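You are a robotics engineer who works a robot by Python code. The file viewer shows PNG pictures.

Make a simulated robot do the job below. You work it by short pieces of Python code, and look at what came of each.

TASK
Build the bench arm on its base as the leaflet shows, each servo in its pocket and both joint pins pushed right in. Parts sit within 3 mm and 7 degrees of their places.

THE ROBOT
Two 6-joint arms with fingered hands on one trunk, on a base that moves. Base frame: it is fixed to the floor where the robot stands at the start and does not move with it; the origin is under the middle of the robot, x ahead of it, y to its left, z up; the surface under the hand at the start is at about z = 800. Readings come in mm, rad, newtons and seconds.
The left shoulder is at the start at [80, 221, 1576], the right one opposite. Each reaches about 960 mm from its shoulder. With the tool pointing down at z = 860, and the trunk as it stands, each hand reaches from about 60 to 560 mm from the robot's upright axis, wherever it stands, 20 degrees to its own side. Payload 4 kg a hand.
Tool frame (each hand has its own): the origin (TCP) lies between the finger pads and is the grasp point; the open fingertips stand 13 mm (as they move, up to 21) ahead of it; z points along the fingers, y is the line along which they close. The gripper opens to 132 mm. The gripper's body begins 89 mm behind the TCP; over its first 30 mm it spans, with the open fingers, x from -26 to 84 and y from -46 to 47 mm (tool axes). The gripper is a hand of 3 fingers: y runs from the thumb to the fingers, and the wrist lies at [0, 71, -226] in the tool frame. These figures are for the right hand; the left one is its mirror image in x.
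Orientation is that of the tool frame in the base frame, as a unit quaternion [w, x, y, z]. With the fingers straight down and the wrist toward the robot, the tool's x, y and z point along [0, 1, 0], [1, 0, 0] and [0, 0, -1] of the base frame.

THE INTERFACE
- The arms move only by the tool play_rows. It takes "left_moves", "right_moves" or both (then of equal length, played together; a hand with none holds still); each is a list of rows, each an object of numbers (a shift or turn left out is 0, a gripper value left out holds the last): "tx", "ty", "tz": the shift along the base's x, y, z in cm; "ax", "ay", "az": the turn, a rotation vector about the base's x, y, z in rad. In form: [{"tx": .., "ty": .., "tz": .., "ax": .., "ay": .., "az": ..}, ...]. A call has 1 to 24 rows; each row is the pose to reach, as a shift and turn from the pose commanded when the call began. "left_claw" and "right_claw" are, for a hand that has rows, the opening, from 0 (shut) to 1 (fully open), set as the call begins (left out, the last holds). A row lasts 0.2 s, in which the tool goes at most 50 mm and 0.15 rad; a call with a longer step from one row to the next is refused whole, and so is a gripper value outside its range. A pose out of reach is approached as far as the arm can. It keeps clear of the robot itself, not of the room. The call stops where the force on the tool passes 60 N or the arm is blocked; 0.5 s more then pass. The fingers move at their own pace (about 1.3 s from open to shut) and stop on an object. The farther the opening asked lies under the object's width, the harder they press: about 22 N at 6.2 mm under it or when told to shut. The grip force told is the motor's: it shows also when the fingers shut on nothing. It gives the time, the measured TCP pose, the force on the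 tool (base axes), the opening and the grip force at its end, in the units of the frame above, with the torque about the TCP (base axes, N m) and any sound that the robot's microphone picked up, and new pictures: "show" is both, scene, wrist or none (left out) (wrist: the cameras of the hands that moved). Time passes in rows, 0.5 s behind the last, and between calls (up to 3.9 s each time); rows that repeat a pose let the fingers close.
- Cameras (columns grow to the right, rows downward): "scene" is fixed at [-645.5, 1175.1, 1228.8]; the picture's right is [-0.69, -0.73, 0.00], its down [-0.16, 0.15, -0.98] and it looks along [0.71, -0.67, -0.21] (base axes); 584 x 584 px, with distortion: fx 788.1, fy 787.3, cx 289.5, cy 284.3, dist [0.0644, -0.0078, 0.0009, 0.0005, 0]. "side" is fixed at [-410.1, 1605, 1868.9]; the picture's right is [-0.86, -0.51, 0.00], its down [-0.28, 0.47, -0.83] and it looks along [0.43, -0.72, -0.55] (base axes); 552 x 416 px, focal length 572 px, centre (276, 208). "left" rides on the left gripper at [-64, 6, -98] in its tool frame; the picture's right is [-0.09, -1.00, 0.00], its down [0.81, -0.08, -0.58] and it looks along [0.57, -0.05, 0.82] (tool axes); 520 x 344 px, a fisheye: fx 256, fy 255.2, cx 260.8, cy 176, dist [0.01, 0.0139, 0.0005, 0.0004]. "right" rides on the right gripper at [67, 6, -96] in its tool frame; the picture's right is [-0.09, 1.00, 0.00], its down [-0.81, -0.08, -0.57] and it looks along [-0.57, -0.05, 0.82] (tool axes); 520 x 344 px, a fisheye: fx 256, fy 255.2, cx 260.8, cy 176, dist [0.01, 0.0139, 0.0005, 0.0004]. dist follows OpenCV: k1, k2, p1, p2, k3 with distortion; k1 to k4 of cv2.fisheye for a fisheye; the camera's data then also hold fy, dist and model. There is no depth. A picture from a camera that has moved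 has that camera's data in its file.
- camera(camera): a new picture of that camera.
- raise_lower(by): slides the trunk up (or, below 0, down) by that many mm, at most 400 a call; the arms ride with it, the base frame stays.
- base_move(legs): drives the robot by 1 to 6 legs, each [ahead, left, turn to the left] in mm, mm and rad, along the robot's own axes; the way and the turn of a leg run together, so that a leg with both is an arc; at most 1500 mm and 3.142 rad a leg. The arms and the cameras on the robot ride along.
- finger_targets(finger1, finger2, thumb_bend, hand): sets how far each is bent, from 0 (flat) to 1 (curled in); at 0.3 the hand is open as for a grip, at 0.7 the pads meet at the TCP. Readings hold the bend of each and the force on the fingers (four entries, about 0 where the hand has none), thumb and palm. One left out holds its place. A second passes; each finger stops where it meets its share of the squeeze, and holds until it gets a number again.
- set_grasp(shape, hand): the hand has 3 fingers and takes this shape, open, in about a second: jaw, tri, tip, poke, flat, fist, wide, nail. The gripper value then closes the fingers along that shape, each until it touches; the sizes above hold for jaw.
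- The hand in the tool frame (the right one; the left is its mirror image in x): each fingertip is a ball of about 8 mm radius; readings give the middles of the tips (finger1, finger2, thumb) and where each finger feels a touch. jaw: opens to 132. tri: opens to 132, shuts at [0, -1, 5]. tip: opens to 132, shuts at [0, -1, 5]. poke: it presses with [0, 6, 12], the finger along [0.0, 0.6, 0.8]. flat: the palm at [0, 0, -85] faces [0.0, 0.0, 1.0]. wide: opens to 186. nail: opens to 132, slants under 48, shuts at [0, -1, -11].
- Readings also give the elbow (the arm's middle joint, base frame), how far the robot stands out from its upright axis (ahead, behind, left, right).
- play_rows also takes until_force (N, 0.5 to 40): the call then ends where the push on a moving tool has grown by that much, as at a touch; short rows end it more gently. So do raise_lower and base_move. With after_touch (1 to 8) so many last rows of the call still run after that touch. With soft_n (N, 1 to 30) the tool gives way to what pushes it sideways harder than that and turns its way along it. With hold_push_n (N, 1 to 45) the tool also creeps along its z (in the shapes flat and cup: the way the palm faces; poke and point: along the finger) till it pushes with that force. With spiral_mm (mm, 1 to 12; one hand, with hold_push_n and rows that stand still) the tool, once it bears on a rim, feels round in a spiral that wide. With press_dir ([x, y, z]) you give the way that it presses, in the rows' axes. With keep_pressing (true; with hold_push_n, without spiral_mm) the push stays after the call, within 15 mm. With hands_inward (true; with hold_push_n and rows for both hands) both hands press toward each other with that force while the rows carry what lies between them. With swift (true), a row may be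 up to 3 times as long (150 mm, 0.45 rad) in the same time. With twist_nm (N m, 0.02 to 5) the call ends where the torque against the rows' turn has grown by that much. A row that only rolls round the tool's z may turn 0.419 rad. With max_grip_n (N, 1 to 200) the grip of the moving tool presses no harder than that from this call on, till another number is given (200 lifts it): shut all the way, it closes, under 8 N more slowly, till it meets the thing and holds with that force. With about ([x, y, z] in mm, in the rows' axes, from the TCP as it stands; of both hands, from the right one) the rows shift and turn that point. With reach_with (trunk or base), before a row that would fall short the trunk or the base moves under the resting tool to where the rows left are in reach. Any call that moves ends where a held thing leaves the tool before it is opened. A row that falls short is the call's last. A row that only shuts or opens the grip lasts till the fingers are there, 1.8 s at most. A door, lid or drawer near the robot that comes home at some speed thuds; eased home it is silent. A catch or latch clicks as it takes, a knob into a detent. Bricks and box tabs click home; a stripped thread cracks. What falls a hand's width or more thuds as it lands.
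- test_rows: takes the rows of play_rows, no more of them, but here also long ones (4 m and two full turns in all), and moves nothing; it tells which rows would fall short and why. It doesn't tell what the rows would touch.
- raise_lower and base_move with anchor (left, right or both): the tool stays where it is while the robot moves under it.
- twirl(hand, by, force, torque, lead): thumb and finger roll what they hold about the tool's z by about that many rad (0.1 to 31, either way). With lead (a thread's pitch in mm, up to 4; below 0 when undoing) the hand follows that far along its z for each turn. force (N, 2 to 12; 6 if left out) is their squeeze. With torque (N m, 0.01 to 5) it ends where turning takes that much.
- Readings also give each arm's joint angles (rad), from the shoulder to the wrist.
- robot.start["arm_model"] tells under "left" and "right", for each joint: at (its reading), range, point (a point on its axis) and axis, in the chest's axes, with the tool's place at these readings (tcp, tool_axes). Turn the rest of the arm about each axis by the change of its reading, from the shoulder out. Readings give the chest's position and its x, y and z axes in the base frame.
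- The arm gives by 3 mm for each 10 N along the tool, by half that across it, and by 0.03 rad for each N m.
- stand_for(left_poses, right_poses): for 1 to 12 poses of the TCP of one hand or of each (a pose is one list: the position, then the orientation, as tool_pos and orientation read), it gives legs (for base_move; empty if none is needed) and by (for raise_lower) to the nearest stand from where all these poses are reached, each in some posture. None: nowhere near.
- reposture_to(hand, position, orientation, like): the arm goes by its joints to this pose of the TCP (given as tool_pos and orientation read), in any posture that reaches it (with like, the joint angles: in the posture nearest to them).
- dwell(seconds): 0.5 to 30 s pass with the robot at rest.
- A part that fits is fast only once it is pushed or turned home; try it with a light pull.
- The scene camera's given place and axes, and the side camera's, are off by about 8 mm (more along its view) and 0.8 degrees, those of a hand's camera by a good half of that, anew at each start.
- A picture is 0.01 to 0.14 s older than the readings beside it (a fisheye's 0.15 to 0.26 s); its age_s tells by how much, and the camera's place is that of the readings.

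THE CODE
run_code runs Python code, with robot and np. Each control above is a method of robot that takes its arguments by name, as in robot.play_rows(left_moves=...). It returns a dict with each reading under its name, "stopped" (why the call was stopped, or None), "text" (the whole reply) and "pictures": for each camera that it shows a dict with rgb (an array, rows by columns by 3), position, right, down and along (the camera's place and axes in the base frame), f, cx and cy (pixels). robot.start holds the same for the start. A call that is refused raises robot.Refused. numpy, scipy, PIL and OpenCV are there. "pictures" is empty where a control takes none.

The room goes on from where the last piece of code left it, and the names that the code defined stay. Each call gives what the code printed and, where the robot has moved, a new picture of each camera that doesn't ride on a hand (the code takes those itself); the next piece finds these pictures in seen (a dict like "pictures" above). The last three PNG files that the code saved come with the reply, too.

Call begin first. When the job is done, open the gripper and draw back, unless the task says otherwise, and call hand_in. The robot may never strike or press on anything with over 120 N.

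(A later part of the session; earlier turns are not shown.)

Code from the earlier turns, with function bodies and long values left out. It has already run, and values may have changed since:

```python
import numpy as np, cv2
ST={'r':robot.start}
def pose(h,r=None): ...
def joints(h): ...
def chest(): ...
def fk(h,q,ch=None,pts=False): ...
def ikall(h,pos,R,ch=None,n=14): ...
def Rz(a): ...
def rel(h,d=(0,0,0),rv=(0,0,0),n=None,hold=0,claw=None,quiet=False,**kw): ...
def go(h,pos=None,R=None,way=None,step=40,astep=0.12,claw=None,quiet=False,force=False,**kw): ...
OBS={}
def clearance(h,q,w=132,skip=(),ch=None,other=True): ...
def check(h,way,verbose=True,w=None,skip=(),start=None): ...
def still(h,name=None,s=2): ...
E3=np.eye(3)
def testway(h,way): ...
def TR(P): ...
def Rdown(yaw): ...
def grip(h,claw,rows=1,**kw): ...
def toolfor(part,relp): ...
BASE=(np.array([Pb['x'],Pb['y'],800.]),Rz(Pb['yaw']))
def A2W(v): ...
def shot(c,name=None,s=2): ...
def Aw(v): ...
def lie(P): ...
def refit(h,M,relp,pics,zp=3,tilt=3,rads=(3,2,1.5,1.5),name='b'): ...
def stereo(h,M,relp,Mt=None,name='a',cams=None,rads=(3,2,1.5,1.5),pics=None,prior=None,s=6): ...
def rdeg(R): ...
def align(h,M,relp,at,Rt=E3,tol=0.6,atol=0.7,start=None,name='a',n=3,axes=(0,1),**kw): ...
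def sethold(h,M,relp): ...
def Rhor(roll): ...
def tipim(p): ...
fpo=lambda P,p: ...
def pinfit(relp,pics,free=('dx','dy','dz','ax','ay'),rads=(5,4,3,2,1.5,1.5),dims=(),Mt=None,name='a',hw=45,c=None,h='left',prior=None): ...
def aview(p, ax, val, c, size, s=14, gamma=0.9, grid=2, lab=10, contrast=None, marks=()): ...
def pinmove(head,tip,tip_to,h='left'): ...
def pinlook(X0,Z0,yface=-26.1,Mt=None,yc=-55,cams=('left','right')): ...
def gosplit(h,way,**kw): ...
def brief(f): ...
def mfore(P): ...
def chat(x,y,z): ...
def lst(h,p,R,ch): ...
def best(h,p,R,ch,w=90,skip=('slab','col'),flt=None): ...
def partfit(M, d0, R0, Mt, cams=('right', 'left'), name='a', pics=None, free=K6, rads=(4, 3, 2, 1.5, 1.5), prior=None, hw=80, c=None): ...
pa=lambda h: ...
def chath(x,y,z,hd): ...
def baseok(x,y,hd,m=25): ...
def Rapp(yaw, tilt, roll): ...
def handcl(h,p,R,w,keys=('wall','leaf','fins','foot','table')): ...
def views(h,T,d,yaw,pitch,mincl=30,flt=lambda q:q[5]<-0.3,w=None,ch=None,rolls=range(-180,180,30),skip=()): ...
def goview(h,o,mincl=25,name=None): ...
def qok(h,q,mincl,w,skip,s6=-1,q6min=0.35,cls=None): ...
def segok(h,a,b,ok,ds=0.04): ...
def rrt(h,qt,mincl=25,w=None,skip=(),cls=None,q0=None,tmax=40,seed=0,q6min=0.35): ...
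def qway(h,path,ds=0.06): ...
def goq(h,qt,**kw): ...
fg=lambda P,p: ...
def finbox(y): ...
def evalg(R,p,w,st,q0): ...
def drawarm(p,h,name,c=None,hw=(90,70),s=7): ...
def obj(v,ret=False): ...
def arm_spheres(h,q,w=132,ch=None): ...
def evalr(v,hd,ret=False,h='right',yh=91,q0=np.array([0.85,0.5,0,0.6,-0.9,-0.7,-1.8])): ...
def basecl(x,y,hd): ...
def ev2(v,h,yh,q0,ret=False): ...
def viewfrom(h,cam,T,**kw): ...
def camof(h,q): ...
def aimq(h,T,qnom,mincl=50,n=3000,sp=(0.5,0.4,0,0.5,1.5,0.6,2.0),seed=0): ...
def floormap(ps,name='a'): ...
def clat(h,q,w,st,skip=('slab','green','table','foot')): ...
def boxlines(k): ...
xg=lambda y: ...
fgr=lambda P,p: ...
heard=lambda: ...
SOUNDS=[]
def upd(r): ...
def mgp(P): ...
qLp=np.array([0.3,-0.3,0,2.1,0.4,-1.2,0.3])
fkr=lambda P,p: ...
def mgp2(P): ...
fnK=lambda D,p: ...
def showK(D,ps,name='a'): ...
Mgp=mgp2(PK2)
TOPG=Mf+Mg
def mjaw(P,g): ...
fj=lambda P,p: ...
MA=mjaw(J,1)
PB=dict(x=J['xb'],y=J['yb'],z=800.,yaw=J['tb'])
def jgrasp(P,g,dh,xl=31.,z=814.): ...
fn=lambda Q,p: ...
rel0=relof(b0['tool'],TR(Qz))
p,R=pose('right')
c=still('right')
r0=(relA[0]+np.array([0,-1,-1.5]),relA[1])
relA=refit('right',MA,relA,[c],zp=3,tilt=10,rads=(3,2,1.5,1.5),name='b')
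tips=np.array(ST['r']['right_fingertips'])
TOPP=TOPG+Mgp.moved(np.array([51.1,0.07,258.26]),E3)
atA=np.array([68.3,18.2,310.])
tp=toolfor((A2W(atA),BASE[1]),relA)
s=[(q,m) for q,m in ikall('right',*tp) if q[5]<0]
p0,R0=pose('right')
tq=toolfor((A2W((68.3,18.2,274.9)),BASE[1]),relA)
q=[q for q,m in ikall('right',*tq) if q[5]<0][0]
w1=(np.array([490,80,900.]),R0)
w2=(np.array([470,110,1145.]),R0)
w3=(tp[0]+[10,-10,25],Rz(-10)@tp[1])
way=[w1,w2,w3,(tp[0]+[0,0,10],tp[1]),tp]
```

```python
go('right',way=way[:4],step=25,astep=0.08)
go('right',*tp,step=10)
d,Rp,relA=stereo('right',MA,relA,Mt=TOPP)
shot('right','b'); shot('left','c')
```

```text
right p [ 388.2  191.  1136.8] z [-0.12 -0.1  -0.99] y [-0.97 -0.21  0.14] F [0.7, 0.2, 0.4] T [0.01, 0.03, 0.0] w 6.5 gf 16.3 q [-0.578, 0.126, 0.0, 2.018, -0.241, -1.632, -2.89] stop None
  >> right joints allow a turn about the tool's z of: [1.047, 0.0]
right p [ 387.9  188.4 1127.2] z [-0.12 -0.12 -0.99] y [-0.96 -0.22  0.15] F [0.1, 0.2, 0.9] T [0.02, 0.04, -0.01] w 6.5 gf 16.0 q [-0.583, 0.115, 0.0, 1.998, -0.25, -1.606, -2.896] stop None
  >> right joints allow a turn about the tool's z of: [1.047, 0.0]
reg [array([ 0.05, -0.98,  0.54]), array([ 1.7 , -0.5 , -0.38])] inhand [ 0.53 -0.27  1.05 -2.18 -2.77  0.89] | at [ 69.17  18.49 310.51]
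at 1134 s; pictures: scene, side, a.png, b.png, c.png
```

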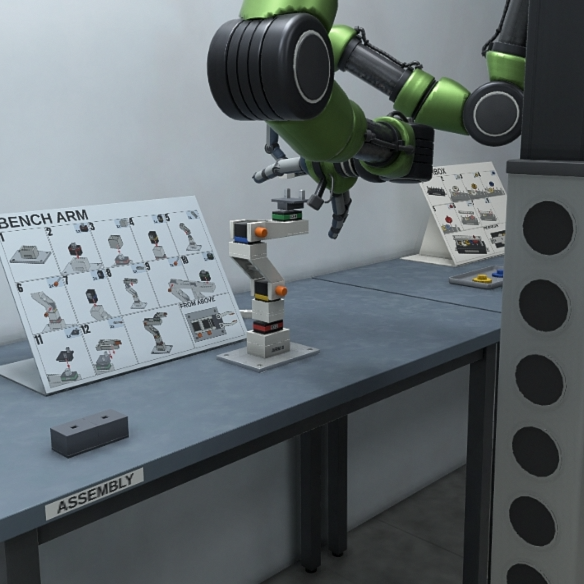

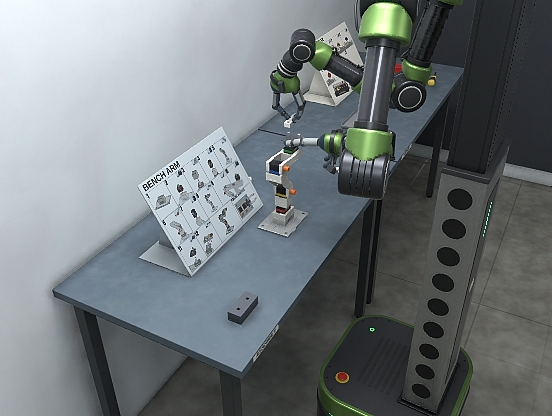

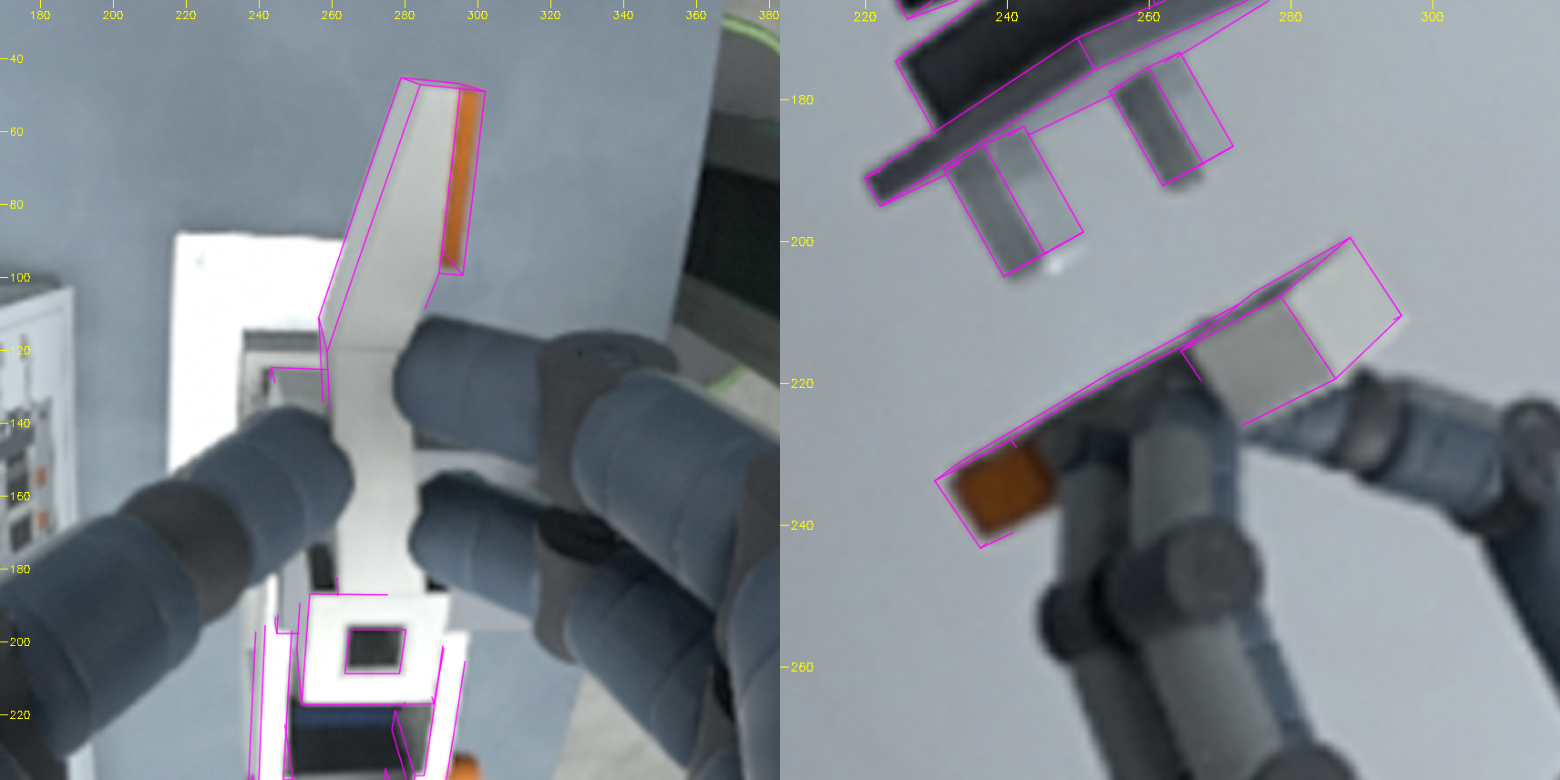

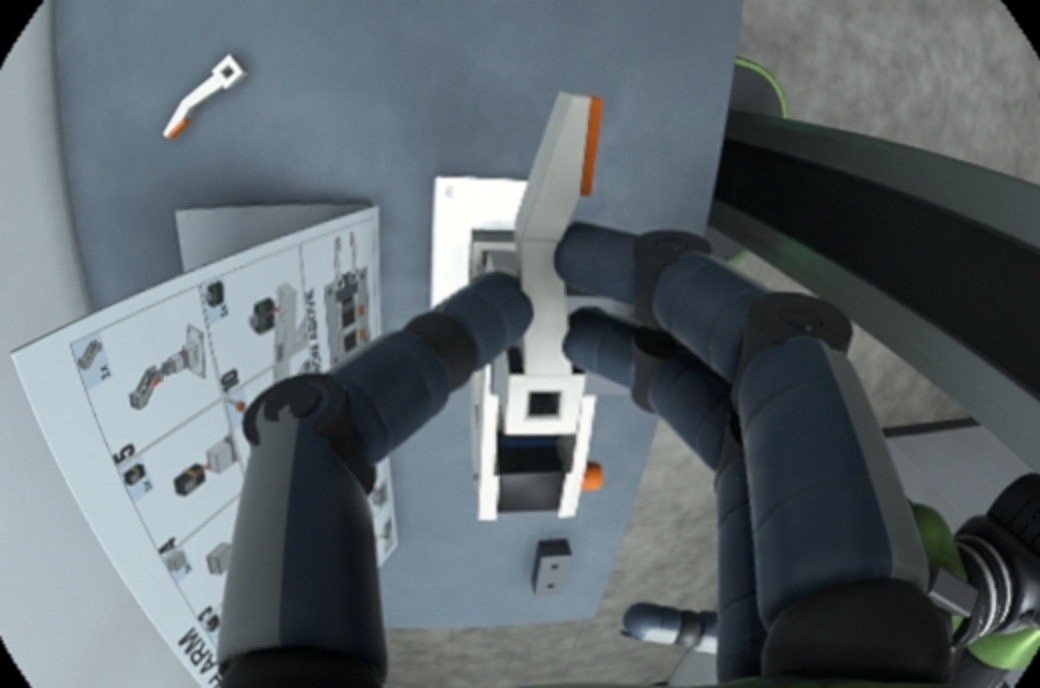

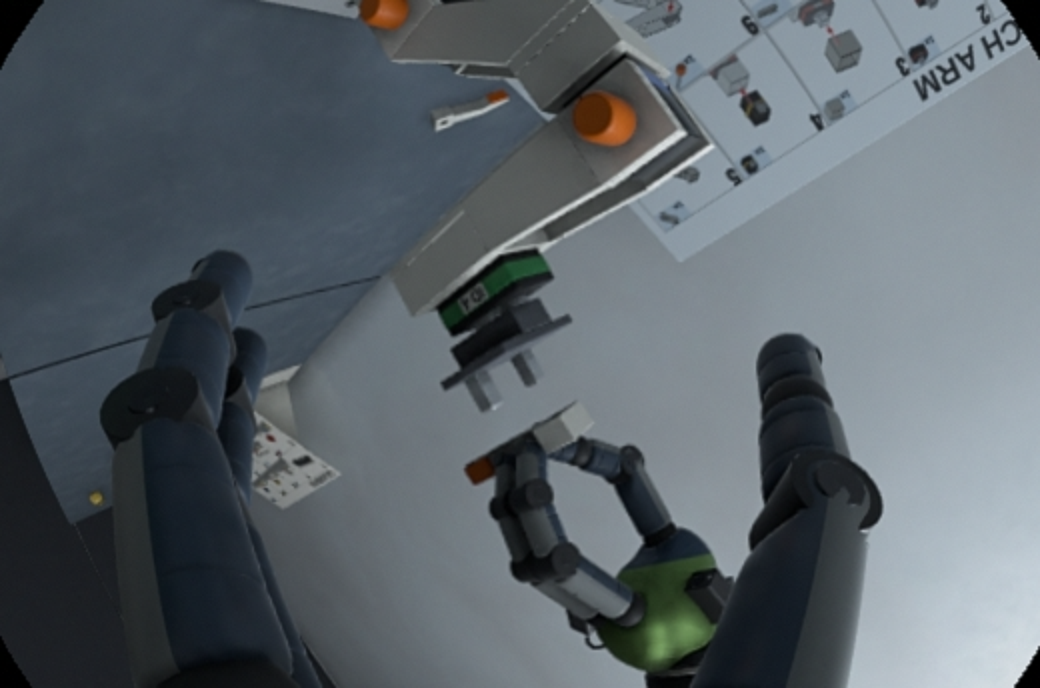

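```python
print(rdeg(Rp))
e,relA=align('right',MA,relA,(68.3,18.2,298.),start=(d,Rp),tol=0.45,atol=0.9,Mt=TOPP,n=3)
print(joints('right'))
```

```text
[-2.48 -3.19  1.14]
   err [ -0.87  -0.29 -12.51] [ 2.48  3.19 -1.14]
reg [array([ 0.27,  0.27, -0.62]), array([ 1.63, -0.56, -0.39])] inhand [-0.12 -0.   -0.24 -0.5   0.08 -0.06] | at [ 68.85  17.81 299.19]
   err [-0.55  0.39 -1.19] [ 0.13 -0.05  0.02]
reg [array([-0.21,  0.55, -0.58]), array([ 1.68, -0.57, -0.41])] inhand [ 0.11 -0.1  -0.22 -0.19 -0.89  0.64] | at [ 67.85  18.27 296.61]
   err [ 0.45 -0.07  1.39] [ 0.5   0.86 -0.6 ]
reg [array([ 0.13,  0.07, -1.15]), array([ 1.68, -0.53, -0.34])] inhand [-0.05 -0.03 -0.06 -0.07  0.36 -0.04] | at [ 69.18  18.08 298.77]
   err [-0.88  0.12 -0.77] [-0.31 -0.23 -0.01]
[-0.57  0.05  0.    2.03 -0.23 -1.5  -2.84]
at 1138 s; pictures: scene, side, a.png
```

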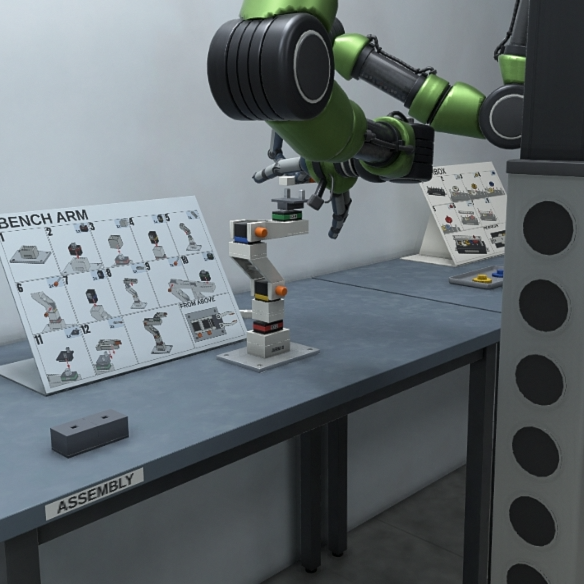

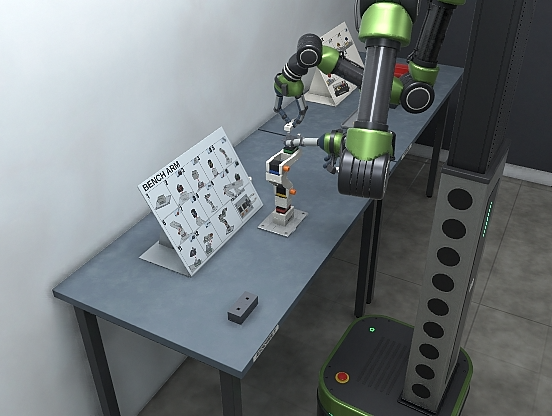

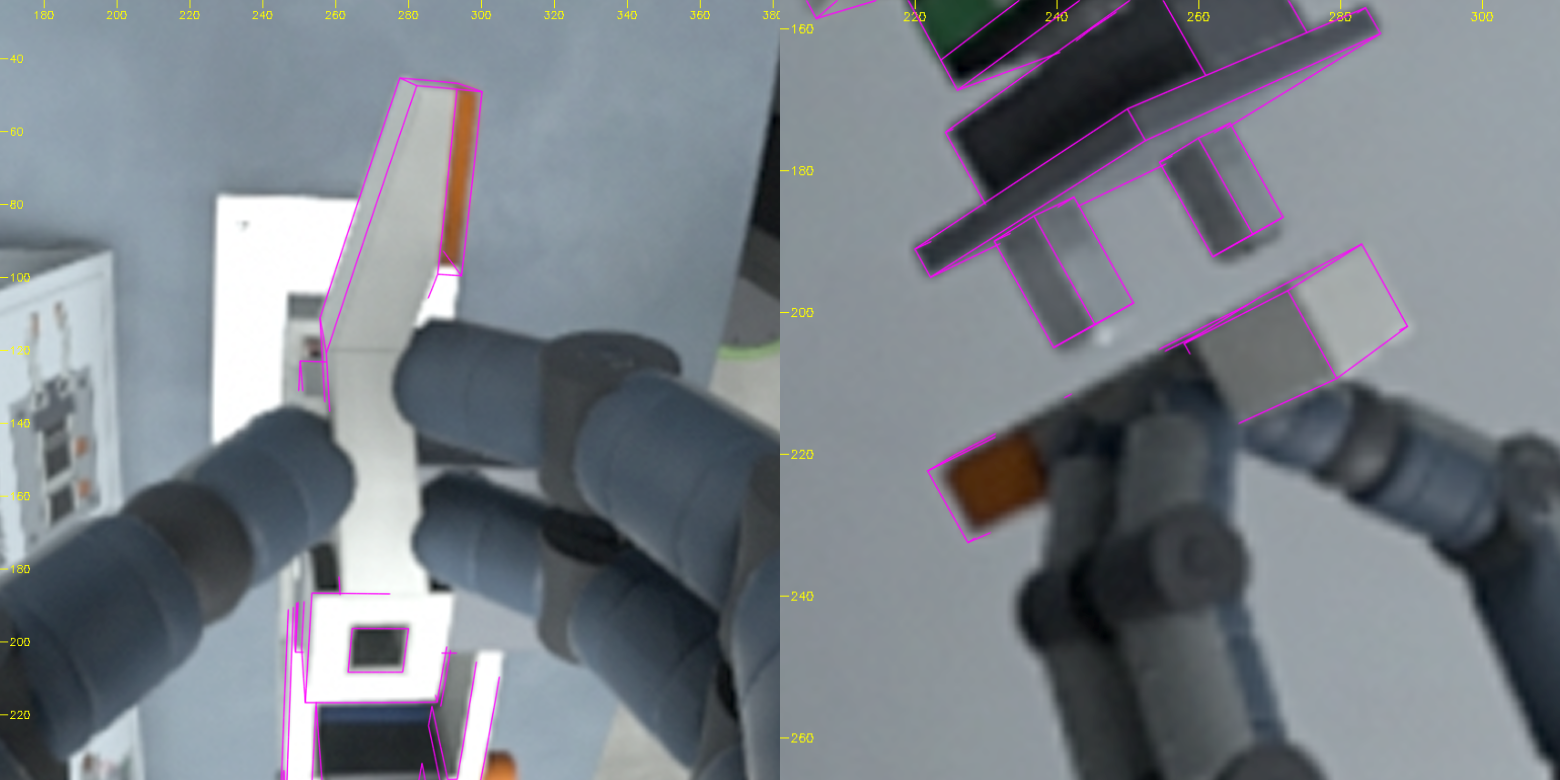

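```python
r=rel('right',Aw((-0.5,0.1,-5)),n=4,until_force=2.5)
d,Rp,relA=stereo('right',MA,relA,Mt=TOPP); print(rdeg(Rp))
```

```text
right p [ 387.   189.3 1107.5] z [-0.07 -0.05 -1.  ] y [-0.98 -0.2   0.08] F [0.4, 0.4, -0.7] T [-0.03, -0.01, 0.01] w 7.3 gf 16.1 q [-0.569, 0.045, 0.0, 2.016, -0.232, -1.484, -2.834] stop None
  >> right joints allow a turn about the tool's z of: [1.047, -0.175]
reg [array([ 0.03, -0.03, -1.21]), array([ 1.71, -0.58, -0.38])] inhand [-0.1   0.   -0.15  0.26 -0.01 -0.01] | at [ 68.42  19.09 293.79]
[0.59 0.16 0.04]
at 1140 s; pictures: scene, side, a.png
```

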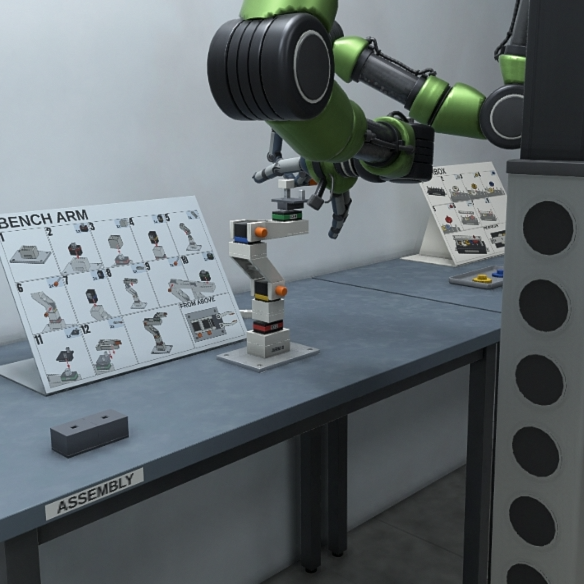

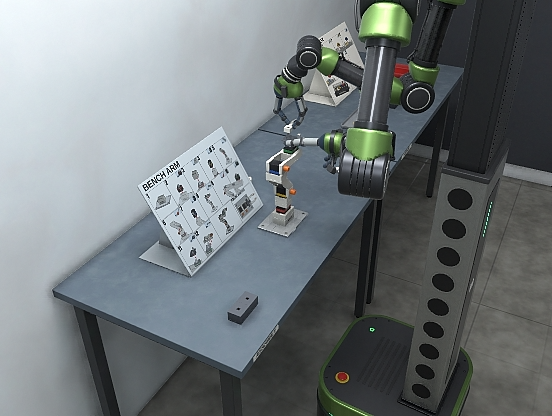

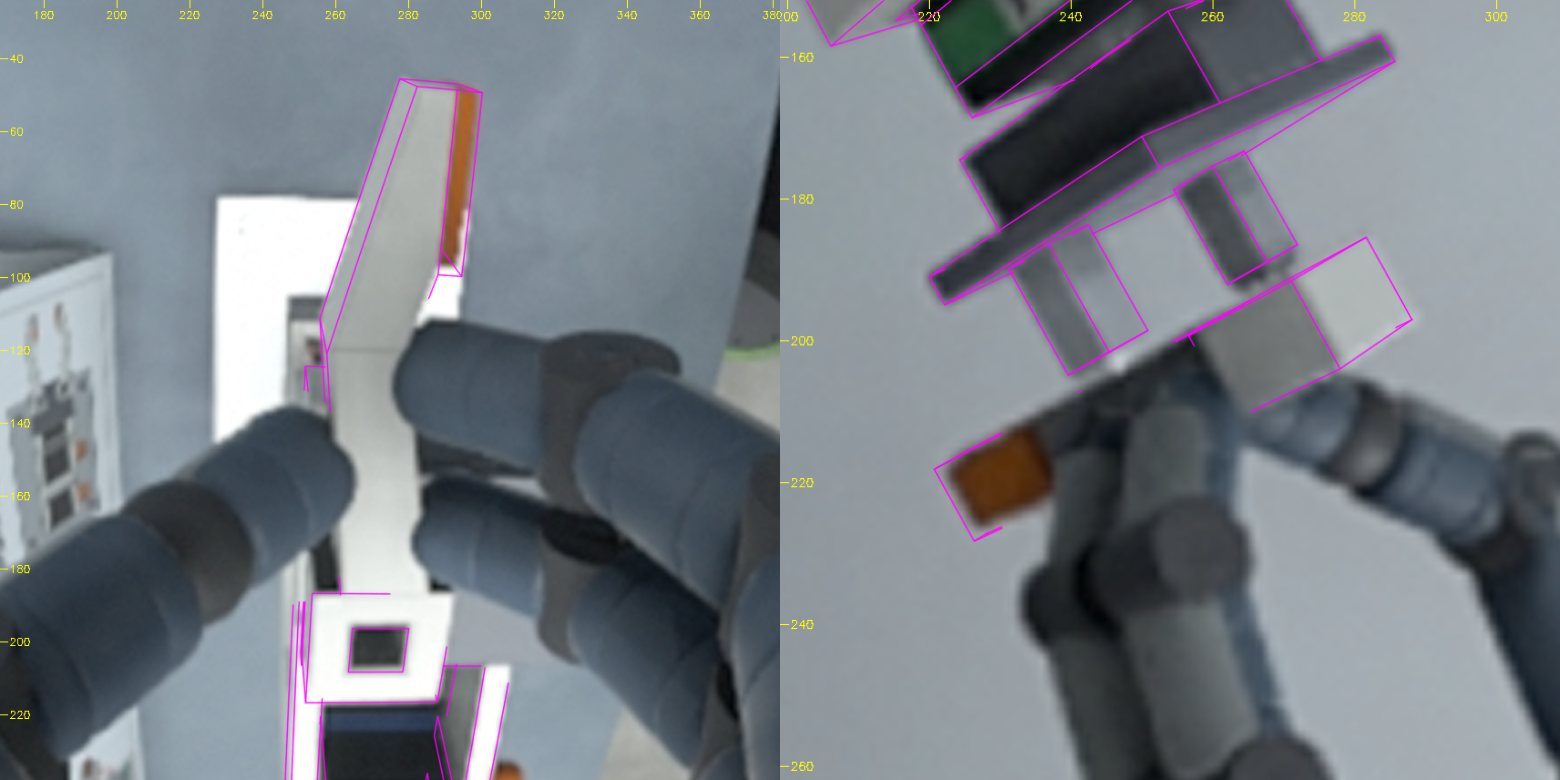

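```python
r=rel('right',Aw((-0.1,-0.7,-1)),n=2,until_force=2.5)
r=rel('right',Aw((0,0,-10)),n=10,until_force=3)
d,Rp,relA=stereo('right',MA,relA,Mt=TOPP); print(rdeg(Rp), ST['r']['right_wrist_force'])
```

```text
right p [ 386.8  190.5 1106.6] z [-0.07 -0.04 -1.  ] y [-0.98 -0.2   0.08] F [0.2, 0.7, -0.6] T [-0.01, 0.0, 0.01] w 7.3 gf 15.4 q [-0.571, 0.044, 0.0, 2.018, -0.234, -1.482, -2.833] stop None
  >> right joints allow a turn about the tool's z of: [1.047, -0.175]
right p [ 385.6  188.6 1097.3] z [-0.07 -0.04 -1.  ] y [-0.98 -0.2   0.08] F [0.1, -0.1, -0.7] T [0.0, 0.03, 0.02] w 7.3 gf 16.4 q [-0.571, 0.035, 0.0, 1.995, -0.234, -1.454, -2.827] stop None
  >> right joints allow a turn about the tool's z of: [1.222, -0.175]
reg [array([ 0.81,  0.1 , -1.21]), array([ 1.99, -0.71, -0.26])] inhand [ 0.02 -0.18  0.04 -0.03  0.29  0.21] | at [ 68.55  18.   283.27]
[0.62 0.42 0.04] [-0.2, 1.0, 0.5]
at 1144 s; pictures: scene, side, a.png
```

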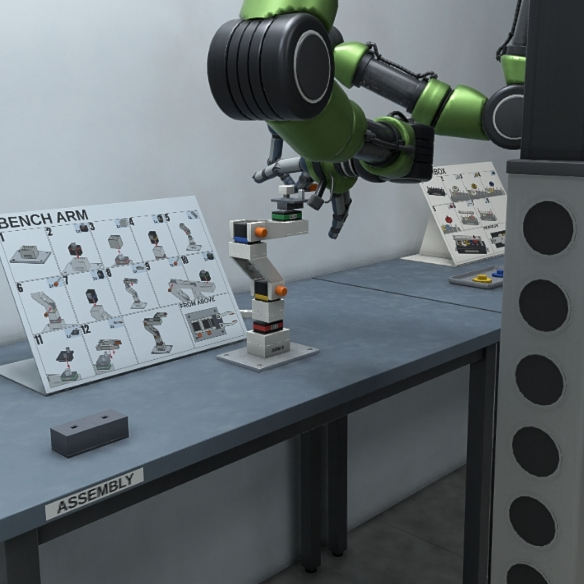

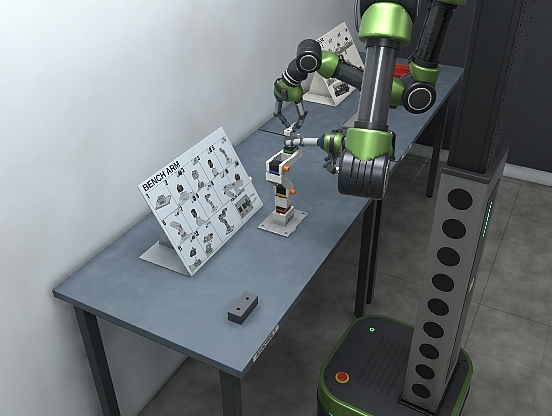

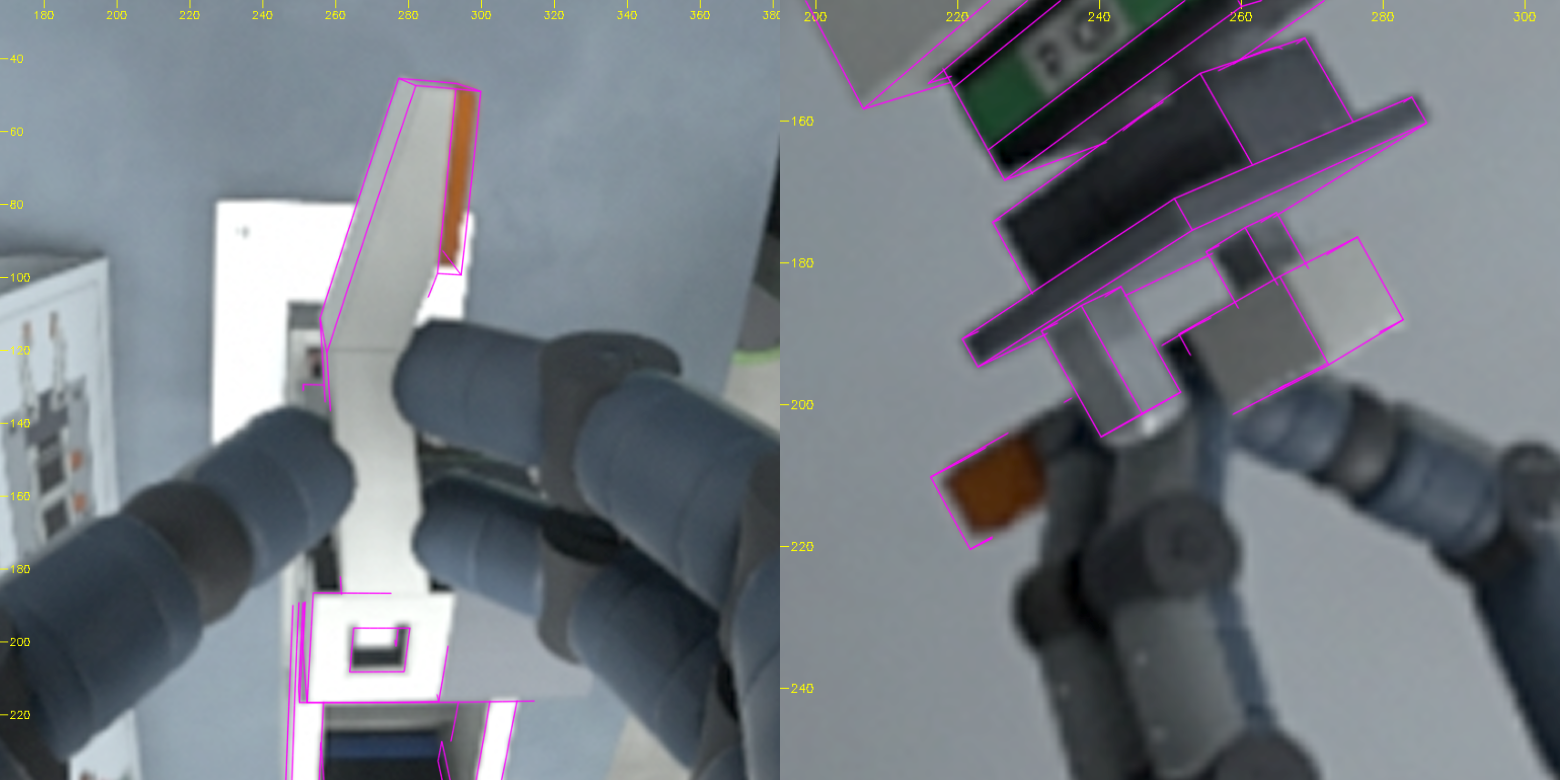

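```python
r=rel('right',Aw((0,0,-12)),n=12,until_force=3)
d,Rp,relA=stereo('right',MA,relA,Mt=TOPP); print(rdeg(Rp), ST['r']['right_wrist_force'], SOUNDS[-3:])
```

```text
right p [ 386.4  189.2 1087. ] z [-0.07 -0.04 -1.  ] y [-0.98 -0.2   0.08] F [-1.9, -1.3, 1.7] T [-0.04, 0.03, 0.0] w 7.4 gf 15.9 q [-0.567, 0.024, 0.0, 1.977, -0.232, -1.424, -2.822] stop stopped in row 12 (right hand): the force on the tool changed by as much as was asked; the commanded pose now lies on the row's line, as far along as the tool got
  >> right joints allow a turn about the tool's z of: [1.222, -0.175]
  >> stopped in row 12 (right hand): the force on the tool changed by as much as was asked; the commanded pose now lies on the row's line, as far along as the tool got
reg [array([ 0.51,  0.17, -0.93]), array([ 1.69, -0.67,  0.06])] inhand [-0.24 -0.08  1.36 -1.58  0.54 -0.07] | at [ 67.98  17.54 274.5 ]
[-1.12  0.96 -0.08] [0.1, -0.8, 1.3] []
at 1147 s; pictures: scene, side, a.png
```

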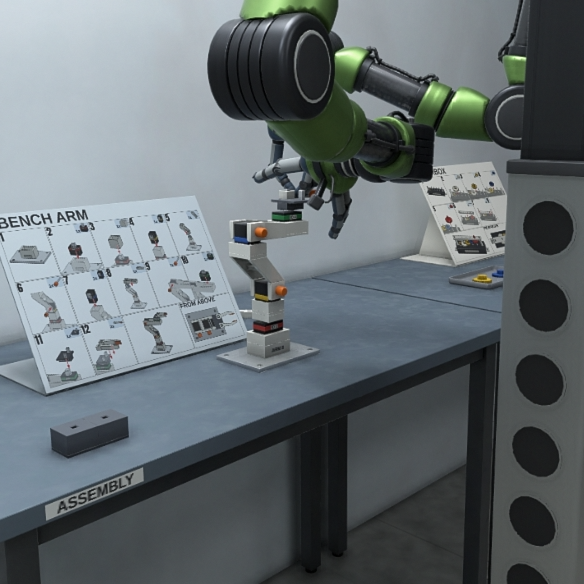

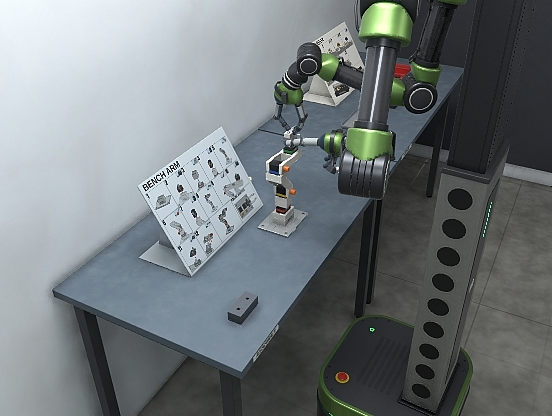

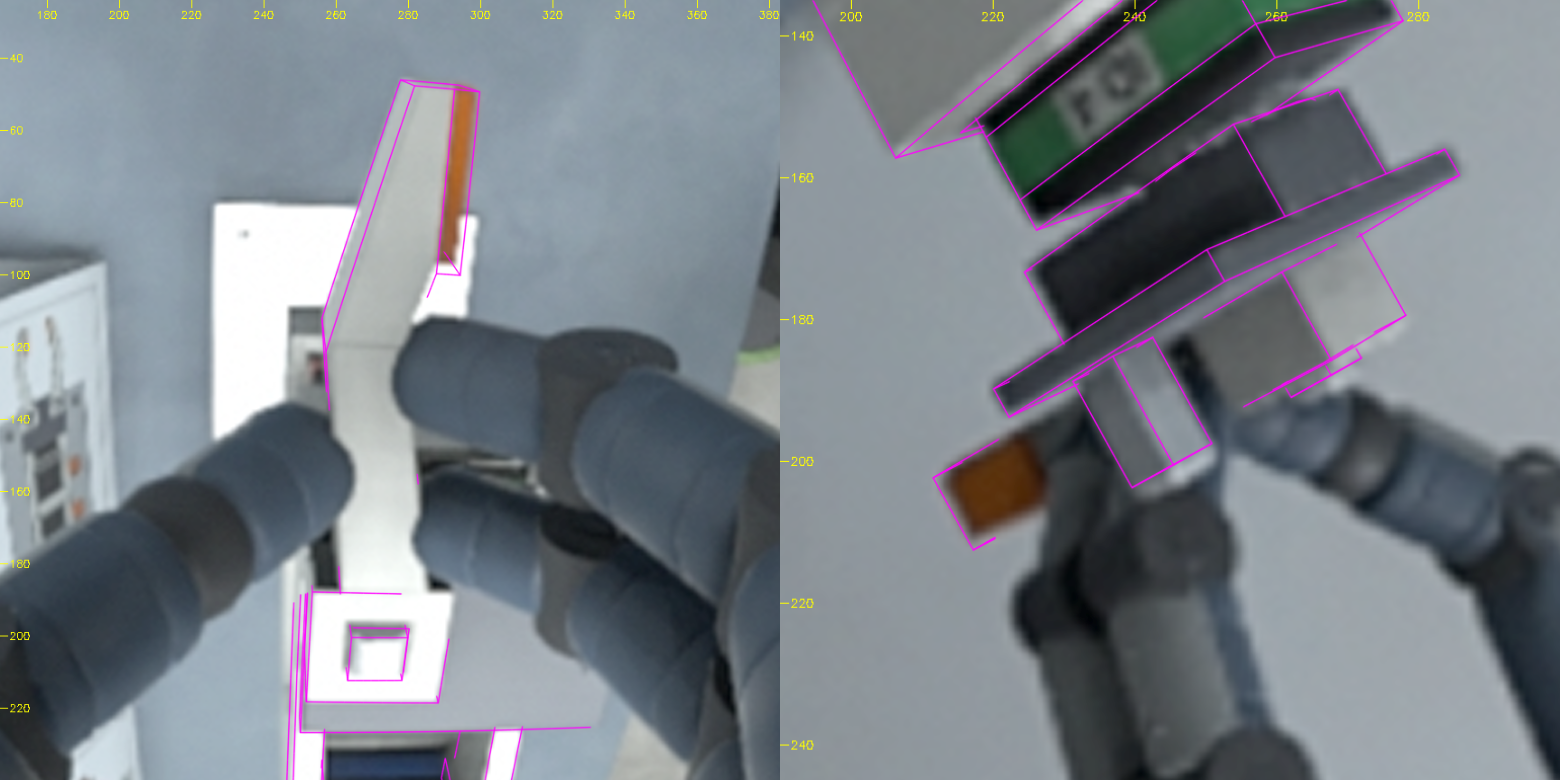

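```python
grip('right',0.2,5,max_grip_n=200)
sethold('right',None,None)
rel('right',(0,0,30),n=6)
dA,RpA=partfit(MA,np.array([68.3,18.2,274.9]),E3,TOPP)
```

```text
right p [ 386.9  189.5 1086.8] z [-0.07 -0.04 -1.  ] y [-0.98 -0.2   0.08] F [0.1, -0.5, -1.0] T [0.02, 0.0, -0.01] w 27.2 gf 0.1 q [-0.571, 0.024, 0.0, 1.976, -0.236, -1.422, -2.819] stop None
  tips [[12.0, 20.9, 5.2], [-11.9, 21.0, 4.8], [-0.3, -22.0, 3.8]] ff [0.0, 0.0, 0.0, 0.0, 0.1, 0.0]
  >> right joints allow a turn about the tool's z of: [1.222, -0.175]
right p [ 386.1  189.9 1116.5] z [-0.07 -0.04 -1.  ] y [-0.98 -0.2   0.08] F [-0.2, -0.7, -0.1] T [-0.01, 0.01, -0.01] w 27.2 gf 0.1 q [-0.571, 0.052, 0.0, 2.035, -0.234, -1.508, -2.84] stop None
  >> right joints allow a turn about the tool's z of: [1.047, -0.175]
dx=0.29(0.2) dy=-1.13(0.2) dz=-0.47(0.2) ax=-3.46(0.6) ay=2.60(0.3) az=0.39(0.2) | n 255 med 0.35
part at [ 68.59  17.07 274.43] rot [-3.46  2.6   0.39] reg [[0.46, -0.62, -0.16, 0.04, 0.28, 0.06], [1.38, -0.92, 0.15, 0.55, -0.09, -0.23]]
at 1152 s; pictures: scene, side, a.png
```

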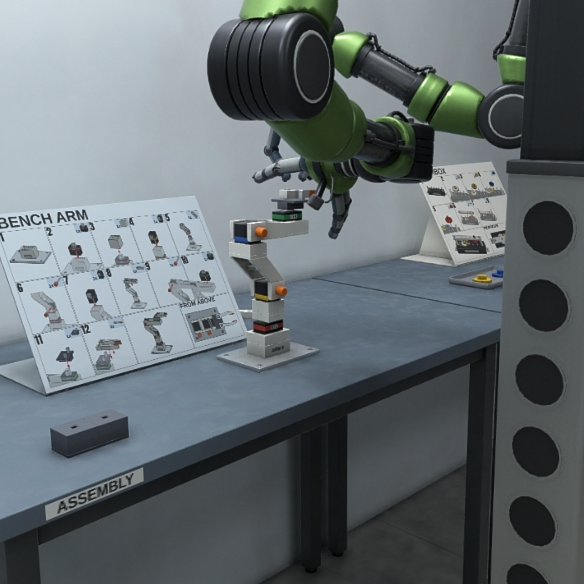

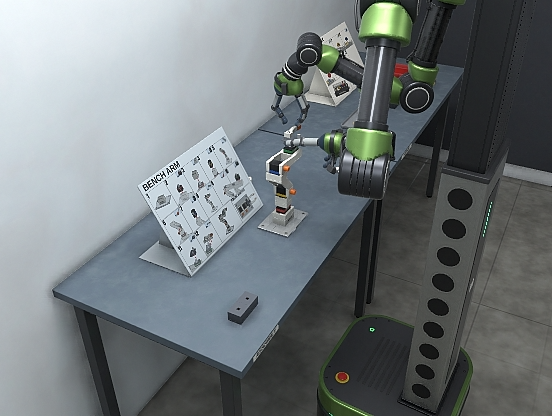

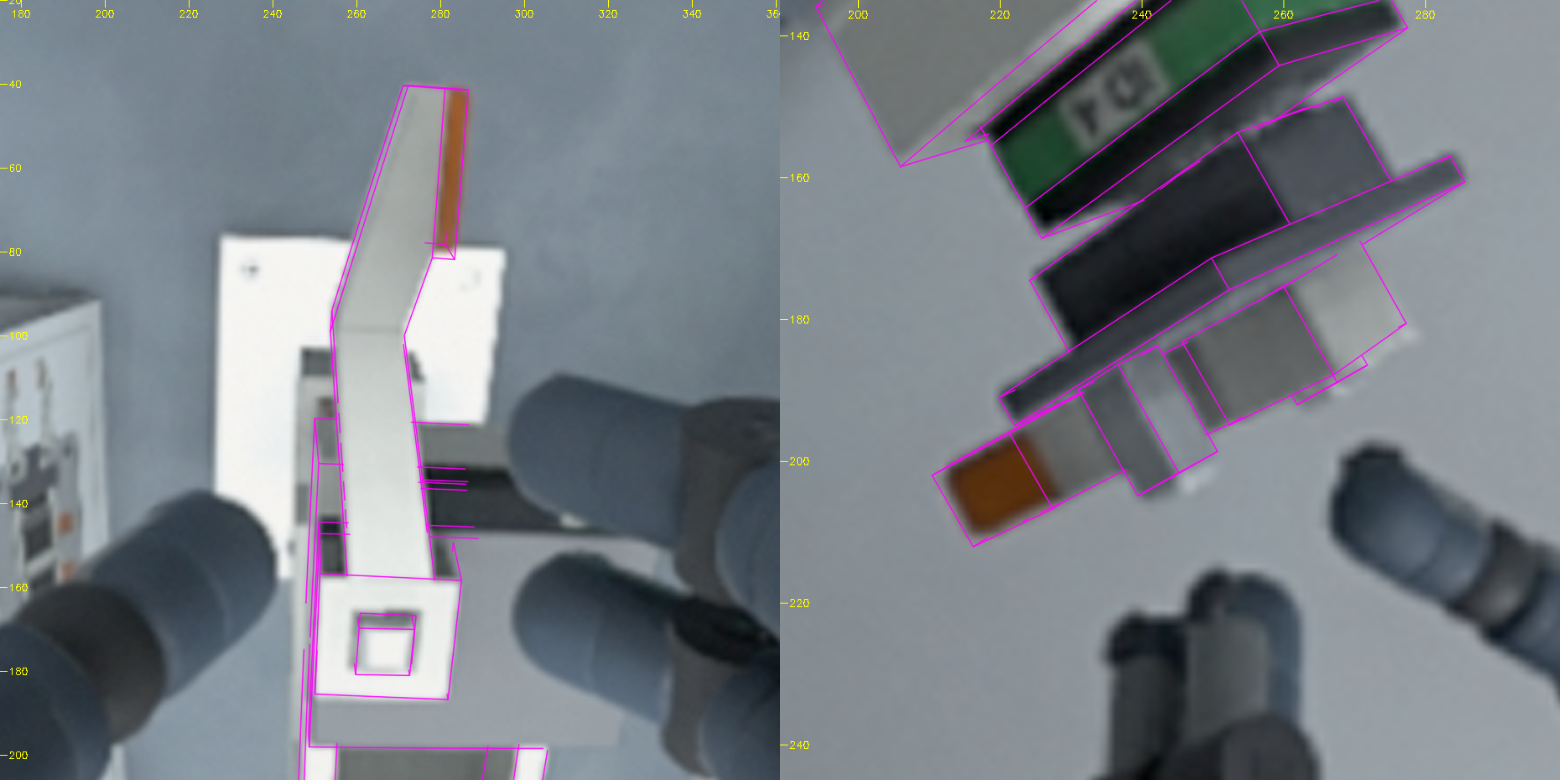

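```python
OBS['jawA']=(A2W((102,19,282)),BASE[1],(45,12,9))
tB,RB_=TR(PB); OBS['jaws']=(tB+RB_@np.array([34,0,7.]),RB_,(45,12,8))
p0,R0=pose('right')
Rm=Rdown(170)
way=[(p0+[0,0,20],R0),(np.array([430,130,1150.]),Rm),(np.array([440,30,1130.]),Rm)]
print(check('right',way,True,w=27))
go('right',way=way)
qLv=joints('left').copy(); LV=pose('left')
path=rrt('left',np.array(qLp),mincl=25,cls={'col':15})
print(None if path is None else [(np.round(fk('left',q)[0]).tolist(),np.round(q,2).tolist()) for q in path])
print({k:round(v) for k,v in clearance('left',qLv,132).items() if v<90})
```

```text
check right err 0.0 margin 0.15 q [-0.17  0.03  0.    2.09 -0.22 -1.45 -2.85] {'greenA': 55, 'gpA': 33, 'jawA': 33}
(1.6206012606429786e-07, 0.148000643088809, array([-0.17,  0.03,  0.  ,  2.09, -0.22, -1.45, -2.85]))
right p [ 438.7   29.2 1130.5] z [-0. -0. -1.] y [-0.98  0.17 -0.  ] F [0.4, 0.3, 0.6] T [-0.03, -0.04, 0.03] w 27.2 gf 0.0 q [-0.166, 0.019, 0.0, 2.103, -0.216, -1.454, -2.854] stop None
  >> right joints allow a turn about the tool's z of: [1.222, 0.0]
[([268.0, 289.0, 1082.0], [-1.32, -0.66, 0.0, 2.05, -1.52, -1.55, -0.72]), ([195.0, 496.0, 969.0], [-0.41, -0.77, 0.0, 2.05, -1.02, -1.39, -0.78]), ([373.0, 516.0, 1077.0], [-0.2, -0.51, 0.0, 1.98, -1.37, -1.2, -0.48]), ([468.0, 517.0, 1128.0], [0.3, -0.3, 0.0, 2.1, 0.4, -1.2, 0.3])]
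{'blueA': 74, 'foreA': 69, 'head2': 74, 'greenA': 89, 'gpA': 87}
at 1154 s; pictures: scene, side
```

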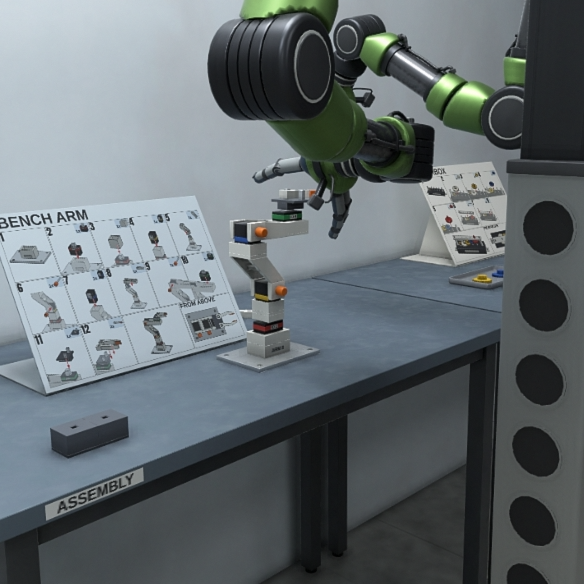

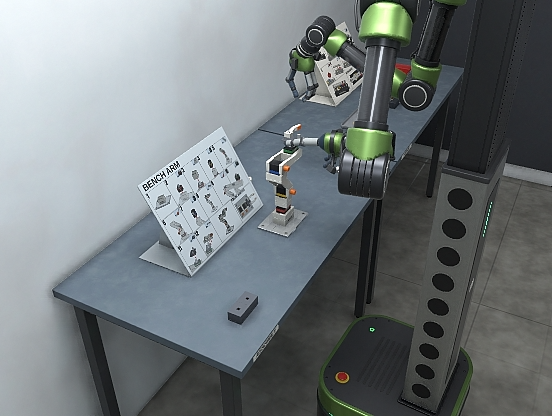

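```python
cp,cR=chest()
SH=np.array([105,-55,-135.])
for q in ([-0.3,-0.77,0,2.15,-1.3,-1.4,-0.72],[0,-0.77,0,2.15,-1.4,-1.4,-0.72],[0.3,-0.66,0,2.1,-1.5,-1.5,-0.72],[0.6,-0.66,0,2.1,-1.5,-1.5,-0.72],[0.9,-0.66,0,2.1,-1.5,-1.5,-0.72],[0.9,-0.3,0,2.1,0.4,-1.2,0.3]):
    q=np.array(q,float)
    print(q,np.round(fk('left',q)[0]),{k:round(v) for k,v in clearance('left',q,132).items() if v<120},{k:round(v) for k,v in clearance('left',q,132,ch=(cp+SH,cR),skip=('col',),other=False).items() if v<120})
pB,RB=jgrasp(PB,-1,-96)
for z in (0,60,110):
    s=[(q,m) for q,m in ikall('right',pB+[0,0,z],RB,(cp+SH,cR)) if q[5]<0]
    for q,m in s[:1]: print(z,np.round(q,2),round(m,2),{k:round(v) for k,v in clearance('right',q,40,skip=('slab','jaws','table','col'),ch=(cp+SH,cR),other=False).items() if v<90})
```

```text
[-0.3  -0.77  0.    2.15 -1.3  -1.4  -0.72] [ 237.  542. 1057.] {'col': 97} {'leaf': 117, 'table': 75, 'base': 78, 'bplate': 92, 'slab': 23, 'fork': 92, 'box': 59, 'strut': 62, 'head1': 101, 'blueA': 63, 'foreA': 59, 'head2': 50, 'greenA': 106, 'gpA': 103}
[ 0.   -0.77  0.    2.15 -1.4  -1.4  -0.72] [ 195.  612. 1075.] {'col': 55} {'table': 87, 'slab': 35, 'box': 73, 'strut': 82, 'blueA': 71, 'foreA': 66, 'head2': 55, 'greenA': 119, 'gpA': 118}
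[ 0.3  -0.66  0.    2.1  -1.5  -1.5  -0.72] [ 152.  682. 1098.] {'col': -4} {'table': 105, 'base': 117, 'holder': 104, 'slab': 53, 'box': 56, 'strut': 70, 'blueA': 55, 'foreA': 51, 'head2': 46}
[ 0.6  -0.66  0.    2.1  -1.5  -1.5  -0.72] [  69.  711. 1098.] {'col': -58} {'table': 105, 'holder': 78, 'slab': 53, 'box': 91, 'strut': 102, 'blueA': 92, 'foreA': 87, 'head2': 84}
[ 0.9  -0.66  0.    2.1  -1.5  -1.5  -0.72] [ -19.  714. 1098.] {'col': -74} {'table': 105, 'holder': 107, 'slab': 53}
[ 0.9 -0.3  0.   2.1  0.4 -1.2  0.3] [ 335.  757. 1128.] {'col': 31} {'leaf': 40, 'slab': 73, 'fins': 87}
0 [-0.29  0.61  0.    0.71  0.66 -1.57  1.17] 0.44 {'leaf': 73, 'wall': 73, 'foot': 54, 'jawA': 76}
60 [-0.29  0.54  0.    1.    0.67 -1.75  1.31] 0.26 {'leaf': 61, 'wall': 73, 'foot': 84, 'jawA': 77}
110 [-0.29  0.53  0.    1.16  0.69 -1.86  1.41] 0.14 {'leaf': 57, 'wall': 73, 'jawA': 79}
at 1154 s; pictures: none, as the robot has not moved
```

```python
rng=np.random.default_rng(1); out=[]
for k in range(400):
    q=np.array([rng.uniform(-0.4,0.9),rng.uniform(-0.4,0.6),0,rng.uniform(1.6,2.15),rng.uniform(-1.6,-0.5),rng.uniform(-1.6,-0.8),-0.72])
    c1=clearance('left',q,132); c2=clearance('left',q,132,ch=(cp+SH,cR),skip=('col',),other=False)
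    c1['col']=c1.get('col',999)+80
    out.append((min(min(c1.values()),min(c2.values())),q))
out.sort(key=lambda o:-min(o[0],140)+10*np.abs(o[1]-qLv).sum())
for m,q in out[:6]: print(round(m),np.round(q,2),np.round(fk('left',q)[0]))
```

```text
152 [ 0.82  0.56  0.    1.64 -1.47 -1.55 -0.72] [ 299. 1028. 1437.]
150 [ 0.88  0.5   0.    1.89 -1.53 -1.12 -0.72] [ 289. 1011. 1572.]
155 [ 0.83  0.57  0.    2.15 -1.55 -0.94 -0.72] [ 283.  912. 1726.]
143 [ 0.74  0.58  0.    1.94 -1.37 -0.95 -0.72] [ 408.  946. 1646.]
155 [ 0.83  0.56  0.    1.96 -1.29 -1.03 -0.72] [ 352.  983. 1624.]
134 [ 0.78  0.51  0.    2.02 -1.47 -1.15 -0.72] [ 320.  955. 1618.]
at 1154 s; pictures: none, as the robot has not moved
```

```python
out.sort(key=lambda o:-min(o[0],90)+10*np.abs(o[1]-qLv).sum())
for m,q in out[:6]: print(round(m),np.round(q,2),np.round(fk('left',q)[0]))
q=np.array([0.55,0.1,0,1.9,-1.5,-1.5,-0.72])
print(q,np.round(fk('left',q)[0]),{k:round(v) for k,v in clearance('left',q,132).items() if v<120},{k:round(v) for k,v in clearance('left',q,132,ch=(cp+SH,cR),skip=('col',),other=False).items() if v<120})
```

```text
124 [ 0.87 -0.23  0.    1.94 -1.56 -1.53 -0.72] [  99.  851. 1169.]
102 [ 0.76 -0.32  0.    2.07 -1.25 -1.43 -0.72] [ 168.  811. 1138.]
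101 [ 0.73  0.01  0.    2.07 -1.43 -1.56 -0.72] [ 222.  884. 1298.]
116 [ 0.72 -0.28  0.    2.04 -1.39 -1.26 -0.72] [ 221.  831. 1179.]
113 [ 0.83 -0.05  0.    2.02 -1.53 -1.47 -0.72] [ 172.  901. 1276.]
100 [ 0.66 -0.18  0.    1.87 -1.49 -1.19 -0.72] [ 279.  843. 1157.]
[ 0.55  0.1   0.    1.9  -1.5  -1.5  -0.72] [ 341.  865. 1291.] {} {'box': 86, 'strut': 101, 'blueA': 82, 'foreA': 78, 'head2': 76}
at 1154 s; pictures: none, as the robot has not moved
```

```python
qLp2=out[3][1].copy()
path=rrt('left',qLp2,mincl=50,cls={'col':15})
print(None if path is None else [(np.round(fk('left',q)[0]).tolist(),np.round(q,2).tolist()) for q in path])
for a,b in zip(path[:-1],path[1:]):
    gosplit('left',qway('left',[a,b])); print(np.abs(joints('left')-b).max())
```

```text
[([268.0, 289.0, 1082.0], [-1.32, -0.66, 0.0, 2.05, -1.52, -1.55, -0.72]), ([374.0, 230.0, 1374.0], [-0.97, -0.37, 0.0, 2.34, -1.77, -1.29, -0.43]), ([221.0, 831.0, 1179.0], [0.72, -0.28, 0.0, 2.04, -1.39, -1.26, -0.72])]
left p [ 373.7  231.  1375.2] z [ 0.94 -0.29  0.16] y [-0.25 -0.94 -0.24] F [-0.7, 0.0, -1.1] T [0.01, 0.0, 0.01] w 132.3 gf 0.0 q [-1.002, -0.363, 0.0, 2.344, -1.777, -1.314, -0.445] stop None
  >> left joints allow a turn about the tool's z of: [1.396, -1.047]
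0.027000000000000135
left p [ 220.2  831.5 1176.1] z [ 0.27  0.89 -0.37] y [ 0.88 -0.39 -0.28] F [-0.7, -0.4, -0.6] T [0.04, -0.01, 0.0] w 132.3 gf 0.1 q [0.723, -0.295, 0.0, 2.061, -1.389, -1.251, -0.716] stop None
  >> left joints allow a turn about the tool's z of: [1.571, -4.363]
0.01784170030093074
at 1164 s; pictures: scene, side
```

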